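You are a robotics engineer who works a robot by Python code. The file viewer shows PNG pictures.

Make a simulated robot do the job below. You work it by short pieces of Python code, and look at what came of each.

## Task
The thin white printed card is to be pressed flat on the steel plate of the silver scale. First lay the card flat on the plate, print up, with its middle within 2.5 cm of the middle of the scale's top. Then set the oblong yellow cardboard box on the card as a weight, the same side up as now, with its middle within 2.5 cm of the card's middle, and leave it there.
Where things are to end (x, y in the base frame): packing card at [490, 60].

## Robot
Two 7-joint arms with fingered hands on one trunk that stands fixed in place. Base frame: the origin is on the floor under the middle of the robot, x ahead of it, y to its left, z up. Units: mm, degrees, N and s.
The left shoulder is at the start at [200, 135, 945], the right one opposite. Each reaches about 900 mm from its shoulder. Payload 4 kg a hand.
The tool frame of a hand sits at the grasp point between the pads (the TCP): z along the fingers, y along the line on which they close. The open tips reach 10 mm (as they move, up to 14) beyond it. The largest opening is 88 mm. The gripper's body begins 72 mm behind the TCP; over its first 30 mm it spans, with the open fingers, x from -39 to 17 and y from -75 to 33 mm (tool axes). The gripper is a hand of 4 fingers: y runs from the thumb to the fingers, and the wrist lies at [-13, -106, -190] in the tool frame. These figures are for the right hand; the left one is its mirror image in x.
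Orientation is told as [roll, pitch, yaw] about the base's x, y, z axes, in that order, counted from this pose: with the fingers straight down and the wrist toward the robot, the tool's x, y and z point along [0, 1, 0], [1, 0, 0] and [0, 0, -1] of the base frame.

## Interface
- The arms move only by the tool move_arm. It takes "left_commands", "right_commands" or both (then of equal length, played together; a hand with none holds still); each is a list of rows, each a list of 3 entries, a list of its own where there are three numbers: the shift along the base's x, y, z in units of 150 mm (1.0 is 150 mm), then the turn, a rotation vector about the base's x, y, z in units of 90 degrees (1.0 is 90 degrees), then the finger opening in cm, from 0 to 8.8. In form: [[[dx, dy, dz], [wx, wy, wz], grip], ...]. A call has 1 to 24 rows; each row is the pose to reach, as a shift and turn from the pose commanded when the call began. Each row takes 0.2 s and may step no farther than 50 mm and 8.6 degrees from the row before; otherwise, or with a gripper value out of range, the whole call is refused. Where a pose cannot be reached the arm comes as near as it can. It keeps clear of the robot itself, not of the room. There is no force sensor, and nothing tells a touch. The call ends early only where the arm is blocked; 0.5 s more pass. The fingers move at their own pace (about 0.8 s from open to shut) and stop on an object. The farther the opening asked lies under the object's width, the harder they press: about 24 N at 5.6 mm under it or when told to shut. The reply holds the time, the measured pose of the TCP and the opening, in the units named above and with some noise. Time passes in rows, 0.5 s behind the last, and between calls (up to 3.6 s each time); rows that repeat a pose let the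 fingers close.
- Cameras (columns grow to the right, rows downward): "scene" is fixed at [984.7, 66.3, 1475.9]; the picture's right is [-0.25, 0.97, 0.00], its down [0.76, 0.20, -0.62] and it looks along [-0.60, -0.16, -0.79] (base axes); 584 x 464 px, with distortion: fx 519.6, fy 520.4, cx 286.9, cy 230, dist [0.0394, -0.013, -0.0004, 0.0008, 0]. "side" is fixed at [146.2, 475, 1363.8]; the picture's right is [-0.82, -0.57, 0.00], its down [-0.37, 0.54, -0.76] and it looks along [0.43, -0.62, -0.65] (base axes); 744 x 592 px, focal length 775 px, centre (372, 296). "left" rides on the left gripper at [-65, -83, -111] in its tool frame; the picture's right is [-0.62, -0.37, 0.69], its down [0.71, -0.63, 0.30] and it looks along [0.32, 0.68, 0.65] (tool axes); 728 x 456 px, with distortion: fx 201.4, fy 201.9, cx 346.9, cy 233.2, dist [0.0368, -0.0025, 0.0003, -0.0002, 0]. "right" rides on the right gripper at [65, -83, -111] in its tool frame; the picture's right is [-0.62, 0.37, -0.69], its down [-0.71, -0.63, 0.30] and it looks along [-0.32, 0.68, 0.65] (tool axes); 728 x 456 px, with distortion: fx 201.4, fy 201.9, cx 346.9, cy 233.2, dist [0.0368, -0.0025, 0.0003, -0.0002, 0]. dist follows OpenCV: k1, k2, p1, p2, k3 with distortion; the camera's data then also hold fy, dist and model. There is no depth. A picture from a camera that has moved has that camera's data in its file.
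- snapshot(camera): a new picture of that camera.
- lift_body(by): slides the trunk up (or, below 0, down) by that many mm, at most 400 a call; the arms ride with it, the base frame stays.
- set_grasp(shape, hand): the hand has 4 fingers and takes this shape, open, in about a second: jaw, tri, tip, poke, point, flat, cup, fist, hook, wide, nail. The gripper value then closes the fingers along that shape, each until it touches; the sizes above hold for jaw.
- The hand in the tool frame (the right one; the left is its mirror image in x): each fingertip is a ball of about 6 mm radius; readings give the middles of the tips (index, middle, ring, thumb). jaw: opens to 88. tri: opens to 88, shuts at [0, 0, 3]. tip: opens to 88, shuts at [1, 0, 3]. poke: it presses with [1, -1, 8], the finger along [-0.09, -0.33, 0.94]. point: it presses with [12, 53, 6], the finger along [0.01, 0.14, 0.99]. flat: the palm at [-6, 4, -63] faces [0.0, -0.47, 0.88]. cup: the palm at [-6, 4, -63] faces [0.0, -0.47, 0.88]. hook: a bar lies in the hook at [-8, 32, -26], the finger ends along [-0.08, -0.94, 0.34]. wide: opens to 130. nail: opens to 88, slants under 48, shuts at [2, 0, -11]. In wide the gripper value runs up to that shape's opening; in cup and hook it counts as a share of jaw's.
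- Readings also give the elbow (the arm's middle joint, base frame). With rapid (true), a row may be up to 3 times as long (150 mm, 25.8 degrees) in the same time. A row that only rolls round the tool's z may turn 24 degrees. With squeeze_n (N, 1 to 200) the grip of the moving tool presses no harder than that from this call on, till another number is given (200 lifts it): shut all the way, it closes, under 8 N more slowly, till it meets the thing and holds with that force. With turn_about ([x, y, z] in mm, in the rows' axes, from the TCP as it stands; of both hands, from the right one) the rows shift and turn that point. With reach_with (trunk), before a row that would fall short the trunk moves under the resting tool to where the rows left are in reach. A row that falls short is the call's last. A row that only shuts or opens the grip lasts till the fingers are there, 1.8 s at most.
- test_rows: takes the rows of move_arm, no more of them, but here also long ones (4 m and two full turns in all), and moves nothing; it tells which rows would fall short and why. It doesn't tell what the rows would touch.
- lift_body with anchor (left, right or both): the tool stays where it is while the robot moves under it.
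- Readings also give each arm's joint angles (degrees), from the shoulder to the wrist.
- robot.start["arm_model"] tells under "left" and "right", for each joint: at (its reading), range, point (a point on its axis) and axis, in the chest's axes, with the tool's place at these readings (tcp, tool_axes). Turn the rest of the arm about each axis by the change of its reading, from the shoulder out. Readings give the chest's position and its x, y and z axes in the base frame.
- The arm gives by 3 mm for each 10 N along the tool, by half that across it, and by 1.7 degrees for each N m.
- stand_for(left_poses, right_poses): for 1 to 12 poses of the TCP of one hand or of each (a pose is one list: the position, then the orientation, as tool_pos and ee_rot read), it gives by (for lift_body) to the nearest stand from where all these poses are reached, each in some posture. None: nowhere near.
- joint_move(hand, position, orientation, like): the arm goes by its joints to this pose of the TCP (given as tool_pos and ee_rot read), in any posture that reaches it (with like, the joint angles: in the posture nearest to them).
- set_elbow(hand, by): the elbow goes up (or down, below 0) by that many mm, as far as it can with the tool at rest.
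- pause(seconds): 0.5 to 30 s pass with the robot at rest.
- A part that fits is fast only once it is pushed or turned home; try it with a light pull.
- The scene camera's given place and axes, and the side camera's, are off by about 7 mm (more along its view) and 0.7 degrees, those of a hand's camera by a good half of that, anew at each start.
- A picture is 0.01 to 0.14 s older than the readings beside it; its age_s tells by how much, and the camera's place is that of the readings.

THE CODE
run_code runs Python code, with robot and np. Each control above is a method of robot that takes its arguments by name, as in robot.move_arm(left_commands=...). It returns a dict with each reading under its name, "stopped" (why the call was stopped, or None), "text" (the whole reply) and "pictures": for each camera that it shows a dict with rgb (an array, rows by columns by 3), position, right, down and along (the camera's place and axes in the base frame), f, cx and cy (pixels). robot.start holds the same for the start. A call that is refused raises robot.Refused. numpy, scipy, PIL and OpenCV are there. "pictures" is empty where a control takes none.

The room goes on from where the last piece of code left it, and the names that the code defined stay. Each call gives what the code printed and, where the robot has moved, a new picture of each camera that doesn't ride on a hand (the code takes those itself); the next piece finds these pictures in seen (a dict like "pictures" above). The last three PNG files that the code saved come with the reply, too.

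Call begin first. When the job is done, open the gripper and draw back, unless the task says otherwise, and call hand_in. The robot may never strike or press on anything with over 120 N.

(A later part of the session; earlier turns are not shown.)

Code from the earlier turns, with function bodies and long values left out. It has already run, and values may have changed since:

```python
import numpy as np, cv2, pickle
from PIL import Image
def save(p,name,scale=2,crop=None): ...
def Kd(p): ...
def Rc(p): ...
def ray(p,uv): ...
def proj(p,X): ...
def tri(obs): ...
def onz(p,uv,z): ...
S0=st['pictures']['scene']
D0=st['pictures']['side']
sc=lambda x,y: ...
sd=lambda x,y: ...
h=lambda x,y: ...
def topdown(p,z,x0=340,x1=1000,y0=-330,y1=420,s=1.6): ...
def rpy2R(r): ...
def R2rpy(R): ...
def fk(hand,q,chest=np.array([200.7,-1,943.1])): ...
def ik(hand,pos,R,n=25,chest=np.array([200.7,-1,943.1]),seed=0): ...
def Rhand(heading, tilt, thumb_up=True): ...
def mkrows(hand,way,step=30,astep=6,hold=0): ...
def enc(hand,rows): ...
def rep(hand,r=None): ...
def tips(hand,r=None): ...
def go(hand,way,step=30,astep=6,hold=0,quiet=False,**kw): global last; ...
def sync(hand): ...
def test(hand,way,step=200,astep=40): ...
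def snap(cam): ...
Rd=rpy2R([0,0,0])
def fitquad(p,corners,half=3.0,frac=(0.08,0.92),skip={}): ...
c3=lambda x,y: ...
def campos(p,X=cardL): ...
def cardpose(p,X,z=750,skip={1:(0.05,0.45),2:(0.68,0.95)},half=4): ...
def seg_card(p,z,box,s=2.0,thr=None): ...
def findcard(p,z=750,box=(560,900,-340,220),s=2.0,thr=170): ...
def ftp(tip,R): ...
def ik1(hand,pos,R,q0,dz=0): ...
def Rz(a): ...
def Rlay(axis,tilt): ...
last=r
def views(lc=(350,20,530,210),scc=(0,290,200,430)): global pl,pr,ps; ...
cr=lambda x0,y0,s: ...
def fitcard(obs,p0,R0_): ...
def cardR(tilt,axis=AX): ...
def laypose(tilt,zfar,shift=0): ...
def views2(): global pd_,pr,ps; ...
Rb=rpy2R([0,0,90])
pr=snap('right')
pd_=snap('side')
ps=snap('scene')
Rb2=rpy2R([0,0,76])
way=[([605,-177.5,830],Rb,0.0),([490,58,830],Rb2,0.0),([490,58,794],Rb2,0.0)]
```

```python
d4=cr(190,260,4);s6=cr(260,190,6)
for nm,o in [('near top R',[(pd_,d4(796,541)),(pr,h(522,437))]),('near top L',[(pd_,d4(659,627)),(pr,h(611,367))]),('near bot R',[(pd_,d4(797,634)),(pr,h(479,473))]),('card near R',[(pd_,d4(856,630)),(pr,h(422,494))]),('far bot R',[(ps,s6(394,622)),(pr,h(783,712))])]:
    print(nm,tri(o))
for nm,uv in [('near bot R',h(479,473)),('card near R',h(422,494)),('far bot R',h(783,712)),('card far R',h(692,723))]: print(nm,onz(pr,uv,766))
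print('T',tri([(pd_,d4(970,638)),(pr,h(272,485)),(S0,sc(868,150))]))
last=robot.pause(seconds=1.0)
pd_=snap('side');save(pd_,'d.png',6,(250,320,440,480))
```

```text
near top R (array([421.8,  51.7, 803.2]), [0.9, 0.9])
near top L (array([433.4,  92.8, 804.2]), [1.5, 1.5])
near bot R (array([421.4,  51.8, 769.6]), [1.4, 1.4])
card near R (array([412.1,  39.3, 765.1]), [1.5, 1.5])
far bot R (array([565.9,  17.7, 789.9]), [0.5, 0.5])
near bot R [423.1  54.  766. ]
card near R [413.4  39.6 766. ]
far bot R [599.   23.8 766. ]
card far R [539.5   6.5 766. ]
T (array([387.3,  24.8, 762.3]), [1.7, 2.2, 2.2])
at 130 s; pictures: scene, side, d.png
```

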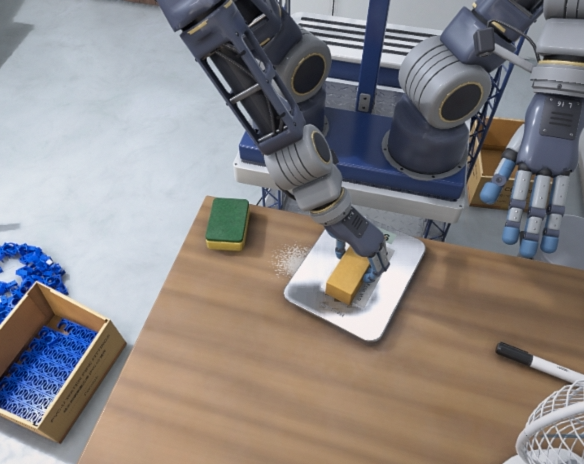

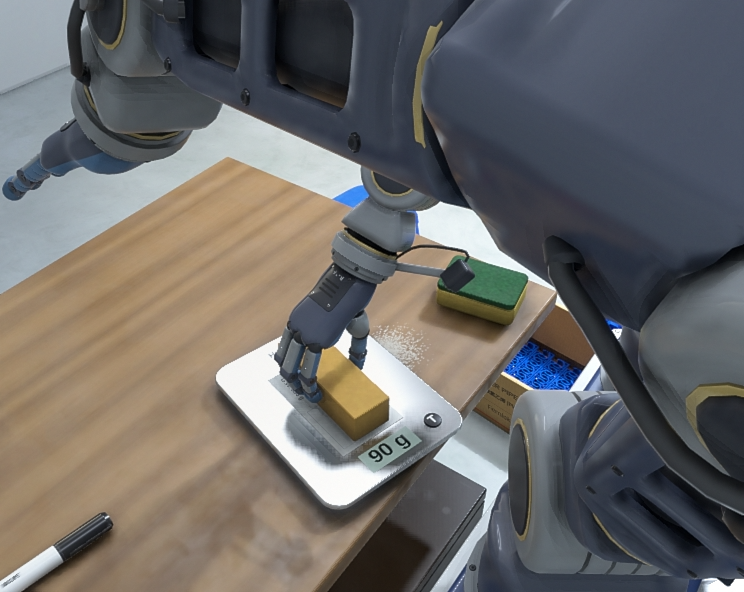

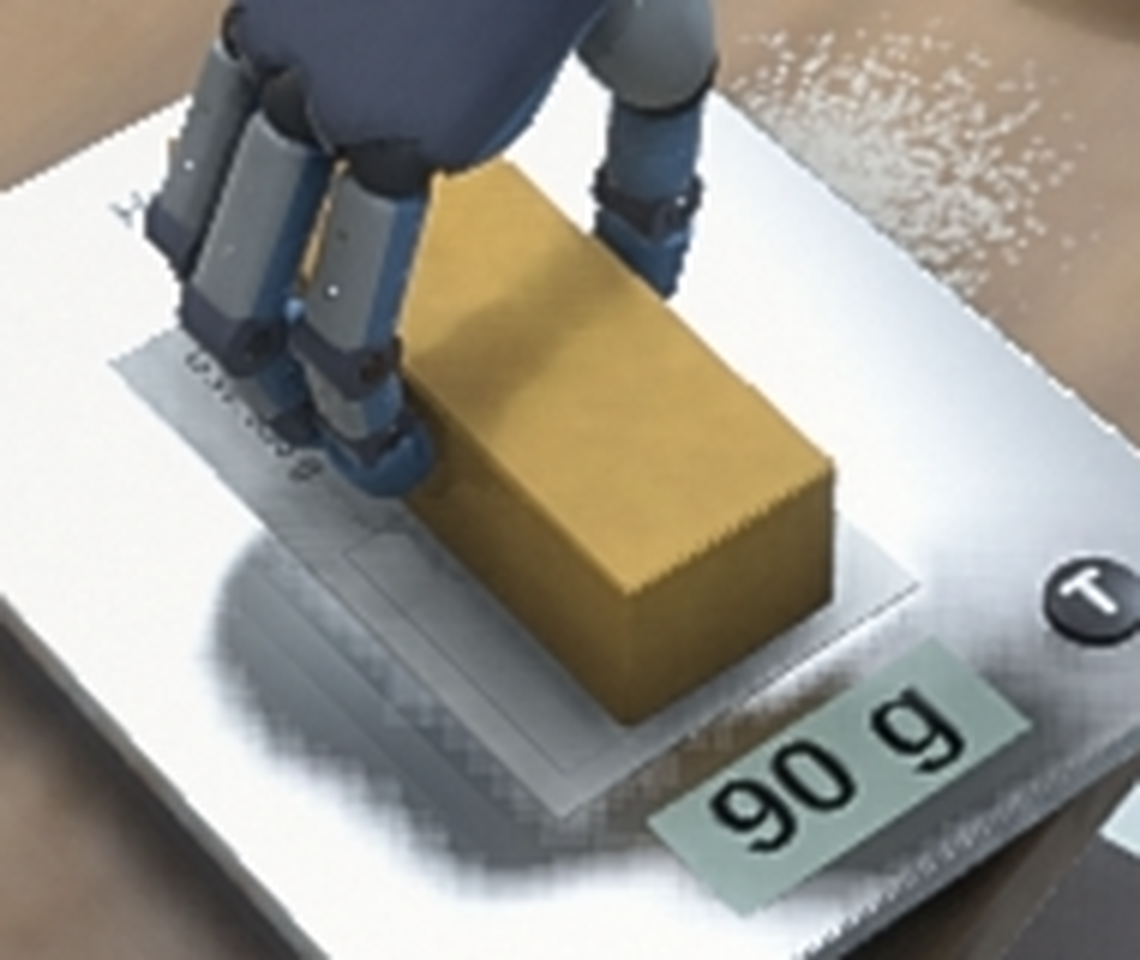

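```python
def along(p,uv,P,L):
    o,v=ray(p,uv);ts=np.arange(50,1200,.2);X=o+ts[:,None]*v;dd=np.abs(np.linalg.norm(X-P,axis=1)-L);m=np.abs(X[:,2]-P[2])<40
    return X[m][np.argmin(dd[m])]
print('far top R',along(ps,s6(398,556),np.array([427.8,50,803.2]),128),'far top L',along(ps,s6(547,622),np.array([439.4,91,804.2]),128))
ims=[]
for z in (791,788):
    go('right',[([490,58,z],Rb2,0.0)],step=1.5,hold=3);pd_=snap('side');pr=snap('right')
    ims.append(np.vstack([cv2.resize(pd_['rgb'][320:480,250:440],None,fx=4,fy=4,interpolation=cv2.INTER_CUBIC),cv2.resize(pr['rgb'][160:380,200:420],(760,760),interpolation=cv2.INTER_CUBIC)]))
Image.fromarray(np.hstack(ims)).save('d.png')
```

```text
far top R [550.7  14.7 796.8] far top L [562.2  55.2 799.7]
right pos [490.2  57.3 793. ] err [ 0.2 -0.7  2. ] rot [0.0, 0.0, 75.9] rerr [ 0.   0.  -0.1] gap 37.2 stop None
right pos [490.9  57.4 793. ] err [ 0.9 -0.6  5. ] rot [0.0, 0.1, 75.9] rerr [-0.1  0.  -0.1] gap 37.3 stop None
at 132 s; pictures: scene, side, d.png
```

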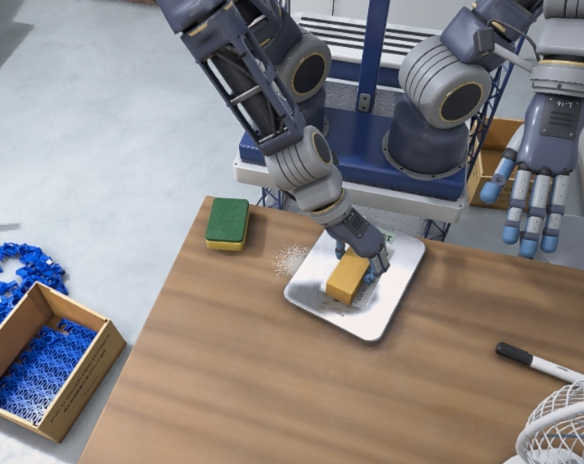

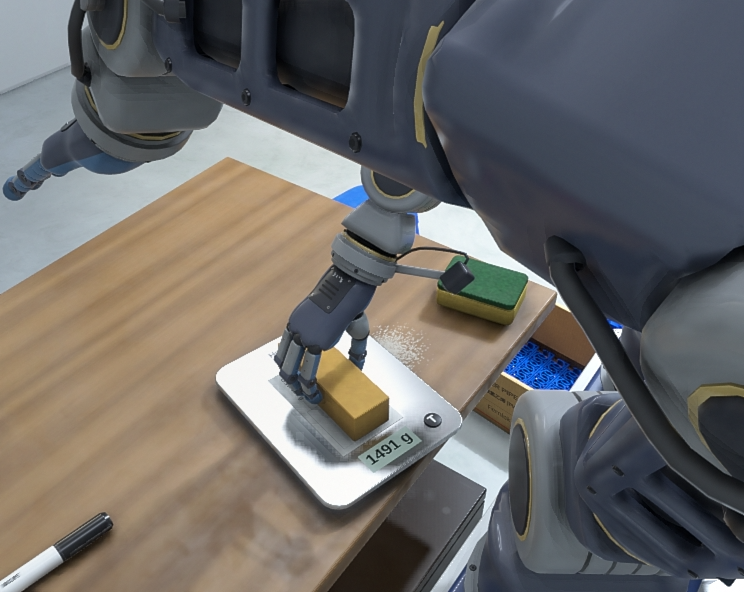

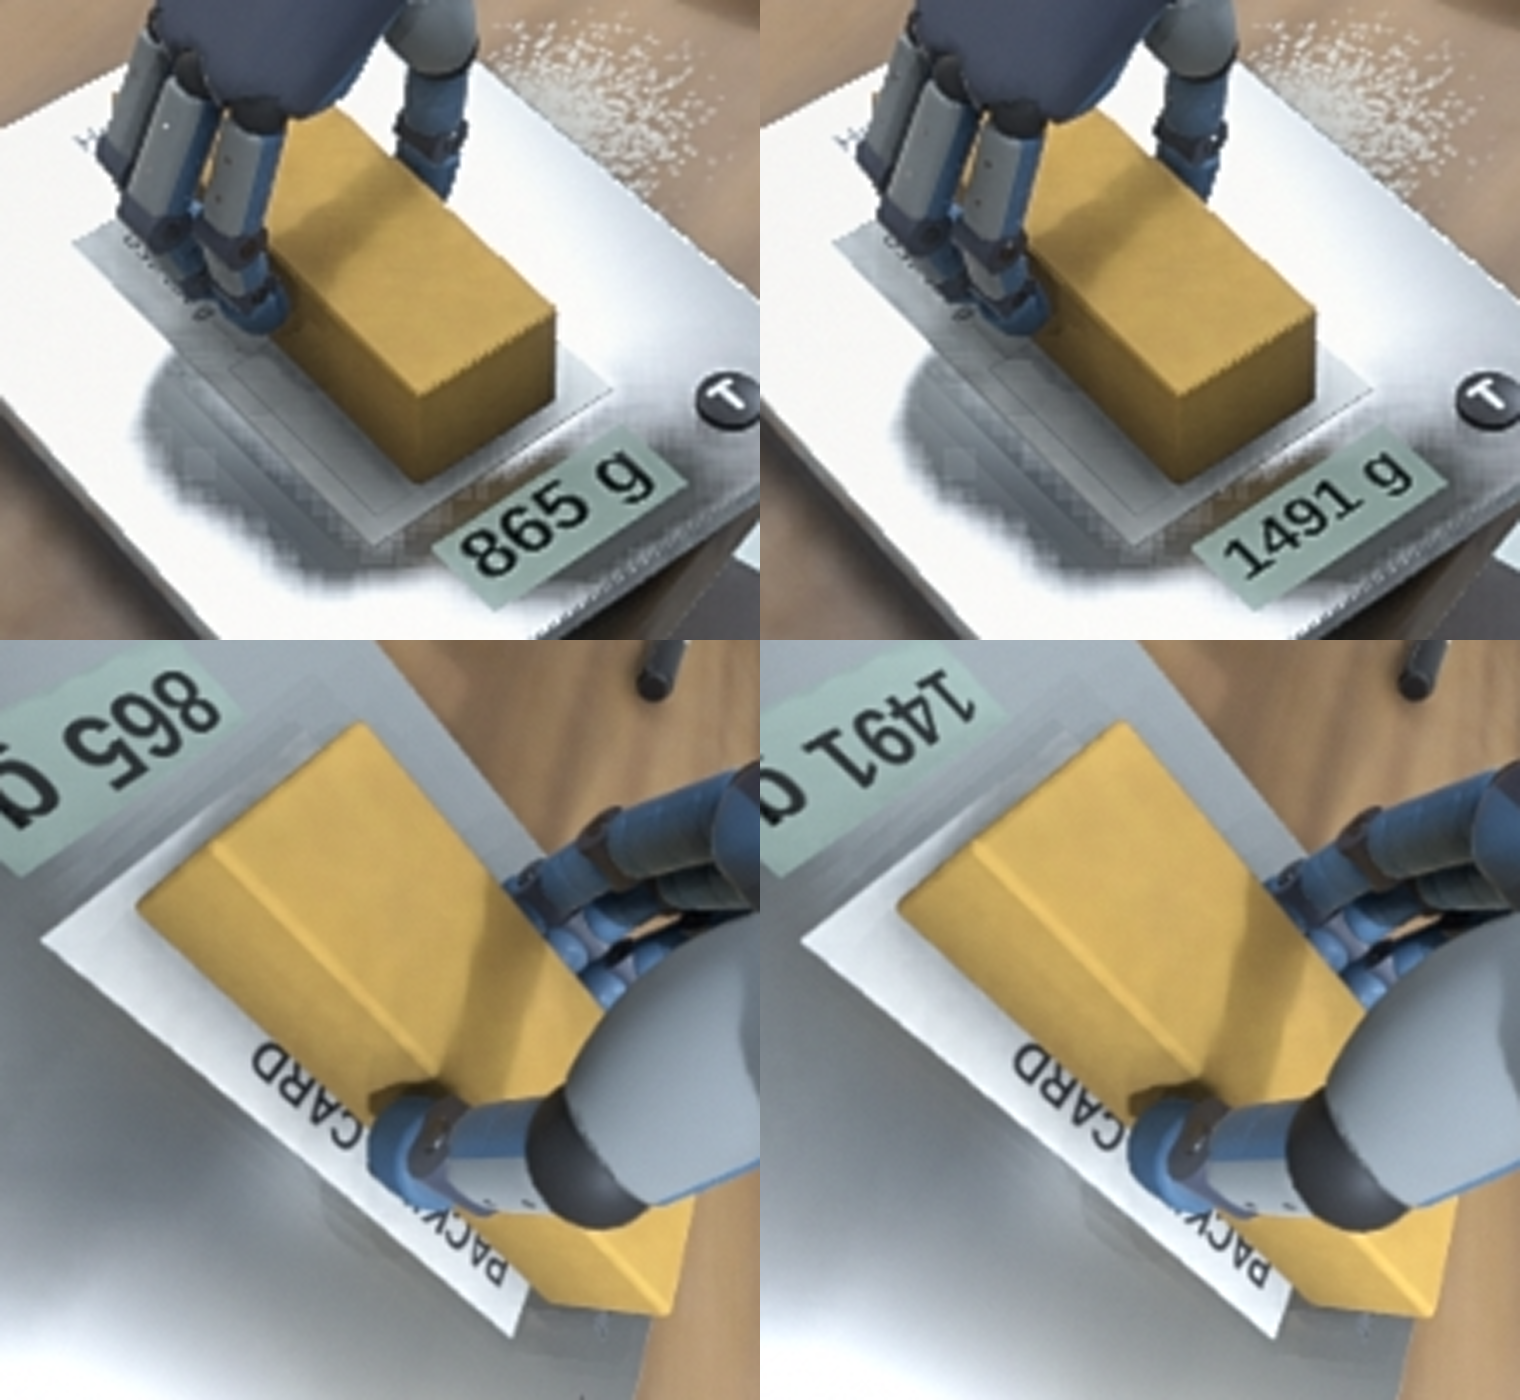

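```python
go('right',[([490,58,792.5],Rb2,0.0)],step=2.5,hold=1)
go('right',[(None,None,5.2)],hold=2)
go('right',[(None,None,7.6)],hold=2)
go('right',[([490,58,850],Rb2,7.6)],step=10)
pr=snap('right');save(pr,'r.png',2)
way=[([540,-80,930],rpy2R([0,0,50]),8.8),([520,-255,990],rpy2R([0,0,10]),8.8)]
test('right',way,step=60,astep=15)
go('right',way,step=25,astep=6)
last=robot.pause(seconds=2.0)
pd_=snap('side');save(pd_,'d.png',4,(190,260,480,520));ps=snap('scene');save(ps,'s.png',6,(260,190,450,350))
```

```text
right pos [489.9  57.6 792.7] err [-0.1 -0.4  0.2] rot [0.1, 0.1, 75.9] rerr [-0.1  0.1 -0.1] gap 36.3 stop None
right pos [491.1  58.  793.1] err [1.1 0.  0.6] rot [0.1, 0.1, 76.0] rerr [-0.1  0.1 -0. ] gap 53.9 stop None
right pos [491.1  58.  793.1] err [1.1 0.  0.6] rot [0.1, 0.1, 76.0] rerr [-0.1  0.1 -0. ] gap 76.9 stop None
right pos [490.2  56.6 850.4] err [ 0.2 -1.4  0.4] rot [0.1, 0.3, 75.9] rerr [-0.3  0.2 -0.1] gap 76.9 stop None
every row is in reach
right fingertips at the last pose, as now bent (base frame): [[561.0, -242.0, 986.0], [565.0, -257.0, 987.0], [567.0, -270.0, 989.0], [476.0, -263.0, 987.0]]
right pos [ 520.4 -254.2  990.4] err [0.4 0.8 0.4] rot [0.0, 0.0, 10.0] rerr [0. 0. 0.] gap 84.6 stop None
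at 143 s; pictures: scene, side, r.png, d.png, s.png
```

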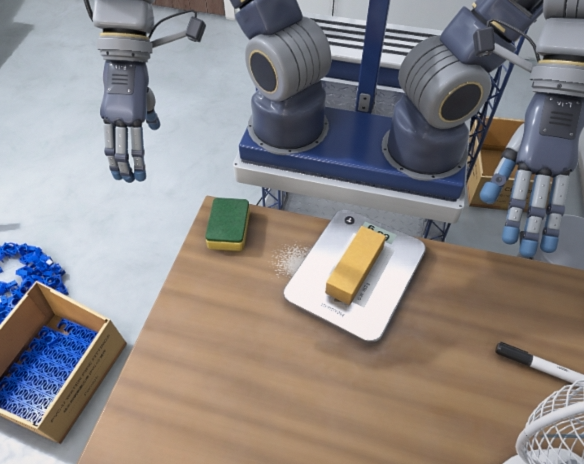

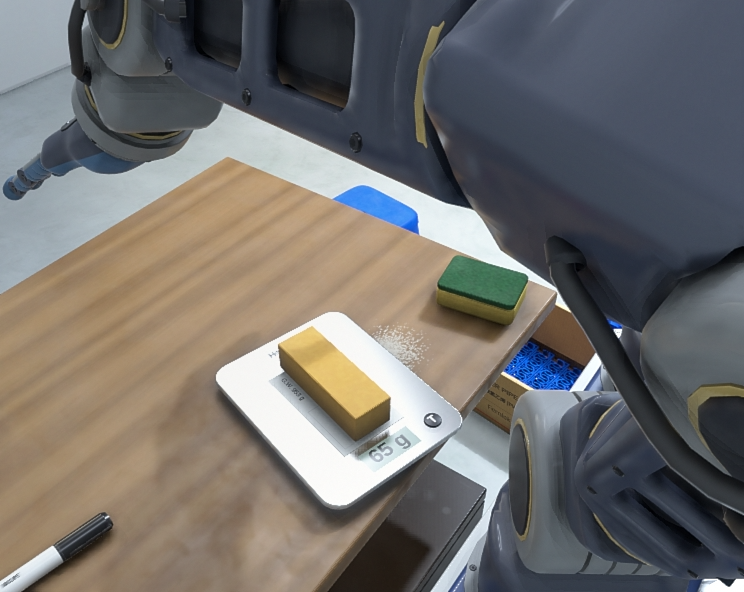

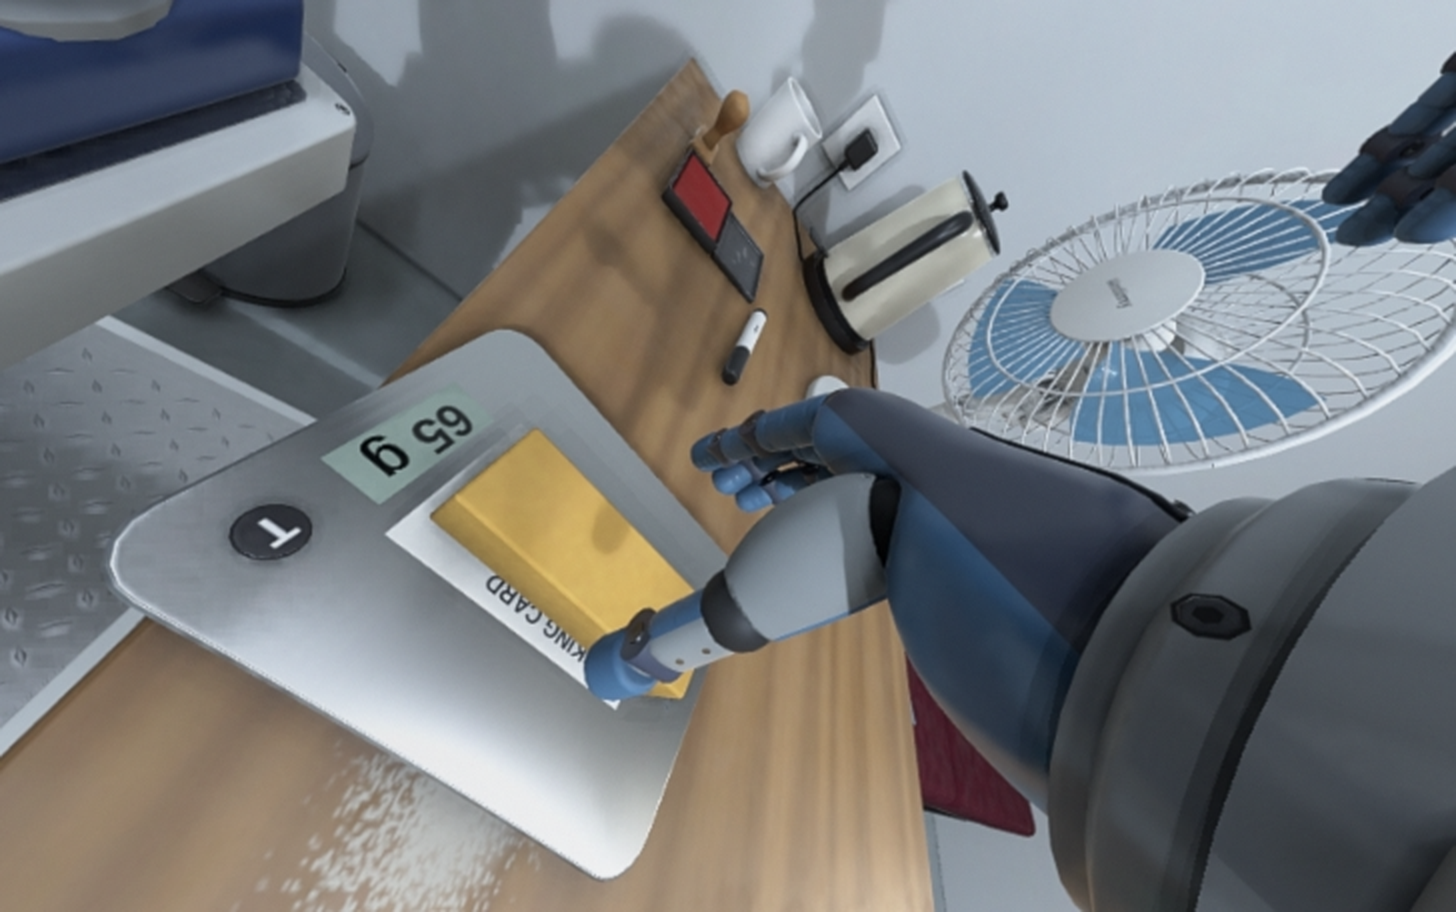

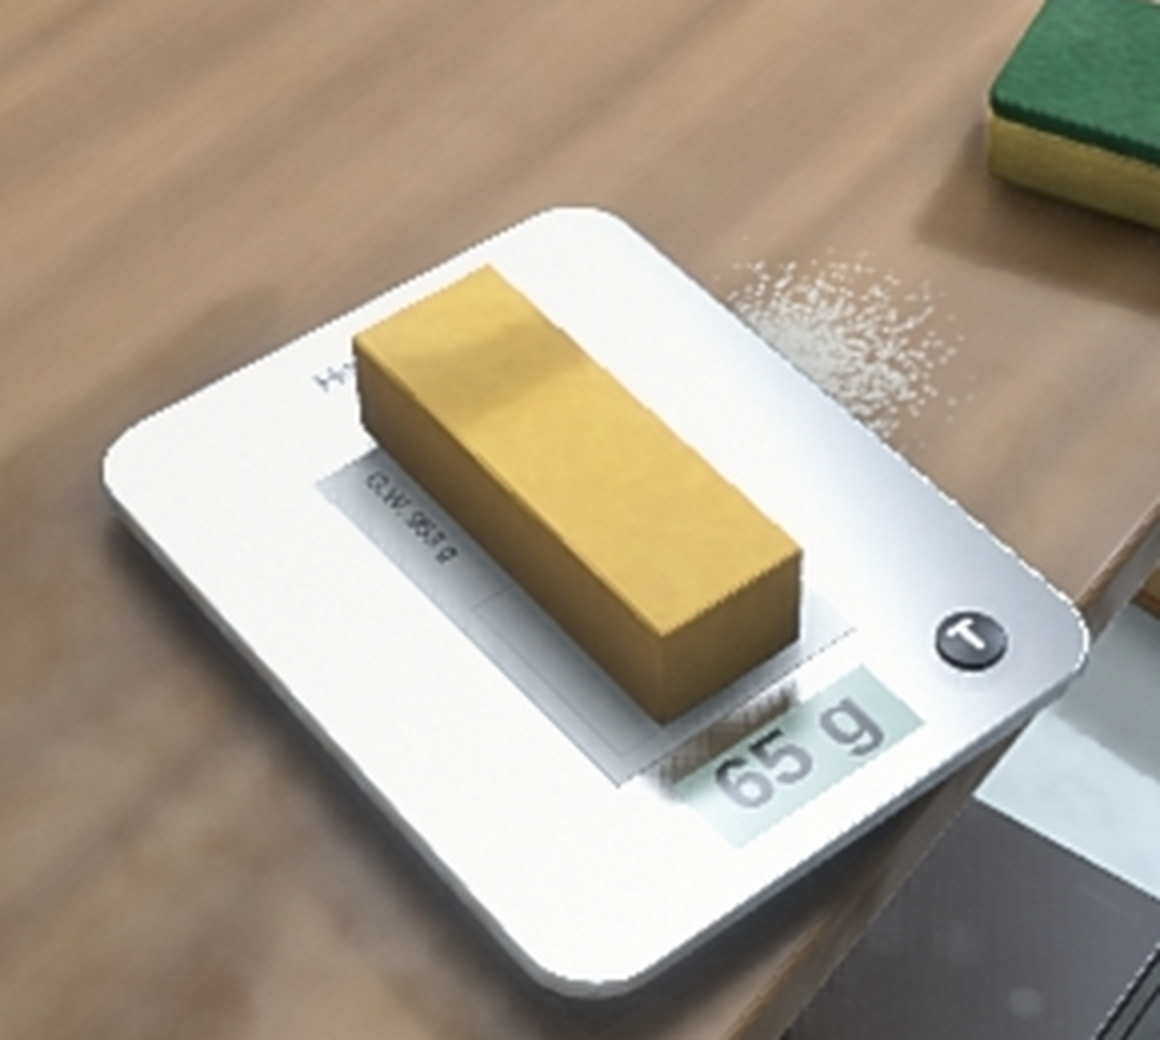

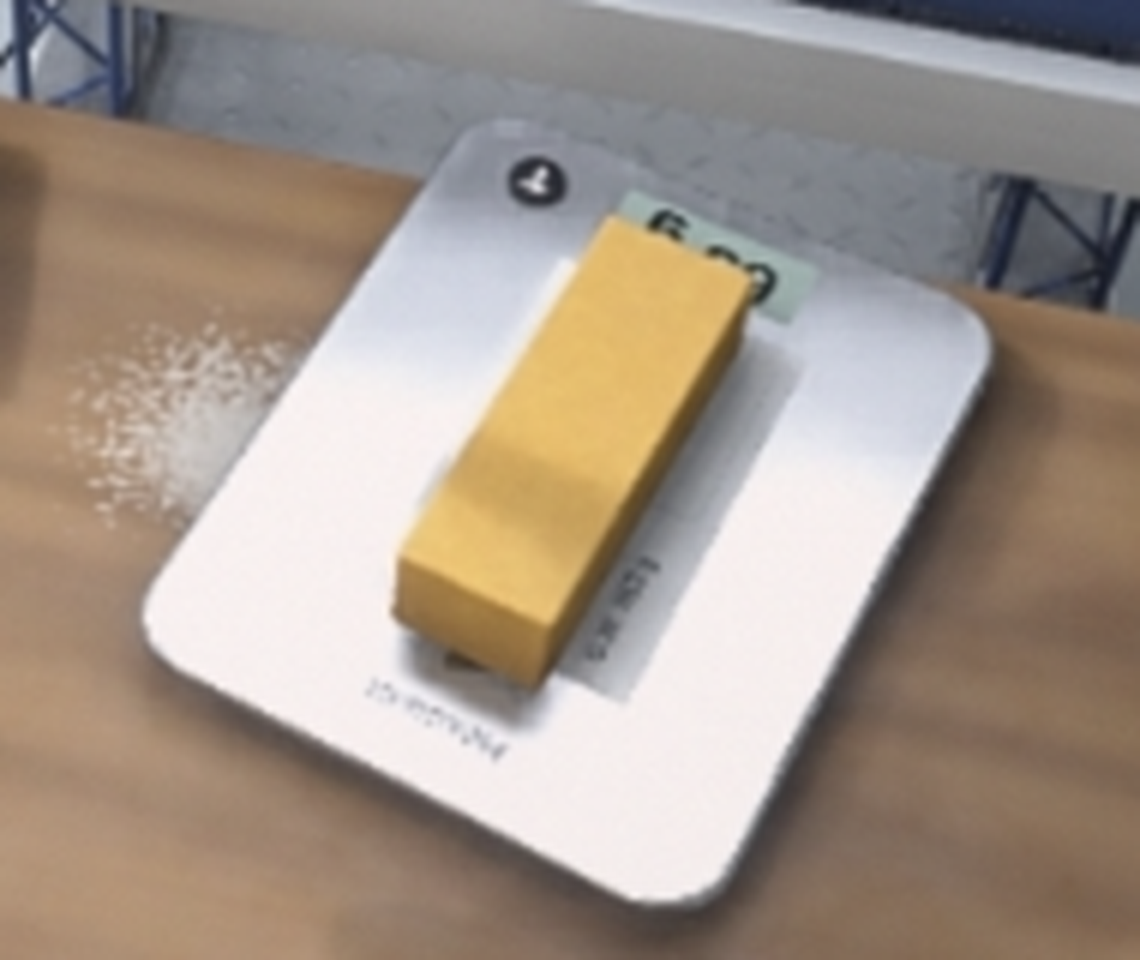

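```python
B={'top near R':(s6(611,214),d4(803,550)),'top near L':(s6(750,274),d4(663,636)),'top far L':(s6(549,625),d4(353,339)),'top far R':(s6(398,555),d4(489,266)),'bot far L':(s6(537,690),d4(361,425)),
'card near R':(s6(565,258),d4(857,630)),'card near L':(s6(806,358),d4(617,786)),'card far L':(s6(623,705),d4(316,484)),'T':(s6(538,181),d4(970,639))}
P={}
for k,(a,b) in B.items():
    P[k],e=tri([(ps,a),(pd_,b)]);print(k,P[k],e)
bc=np.mean([P[k] for k in P if k.startswith('top')],0);cc=(P['card near R']+P['card far L'])/2
print('box',bc,'card',cc,'dist',np.linalg.norm((bc-cc)[:2]))
zc=cc[2]
for nm,uv in [('near L',d4(663,725)),('near R',d4(799,640)),('far L',d4(361,425))]: print('side bottom on card plane',nm,onz(pd_,uv,zc))
for nm,uv in [('far R',s6(394,618)),('far L',s6(537,690))]: print('scene bottom on card plane',nm,onz(ps,uv,zc))
```

```text
top near R [422.5  47.6 794.3] [1.2, 1.2]
top near L [434.5  88.7 794.5] [0.5, 0.5]
top far L [559.5  54.7 795.5] [1.2, 1.2]
top far R [548.   12.8 795.1] [1.9, 1.9]
bot far L [559.8  54.8 763.4] [1.1, 1.1]
card near R [413.3  36.3 759.5] [1.4, 1.4]
card near L [433.3 109.6 760.7] [0.3, 0.3]
card far L [557.1  77.1 761.3] [1.3, 1.3]
T [387.8  23.6 760.8] [1.4, 1.4]
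box [491.1  51.  794.8] card [485.2  56.7 760.4] dist 8.234845929647902
side bottom on card plane near L [435.1  87.9 760.4]
side bottom on card plane near R [422.7  46.5 760.4]
side bottom on card plane far L [561.5  51.6 760.4]
scene bottom on card plane far R [546.8  14.9 760.4]
scene bottom on card plane far L [558.7  55.7 760.4]
at 143 s; pictures: none, as the robot has not moved
```

Request:
hand_in()

```text
Handed in.
```

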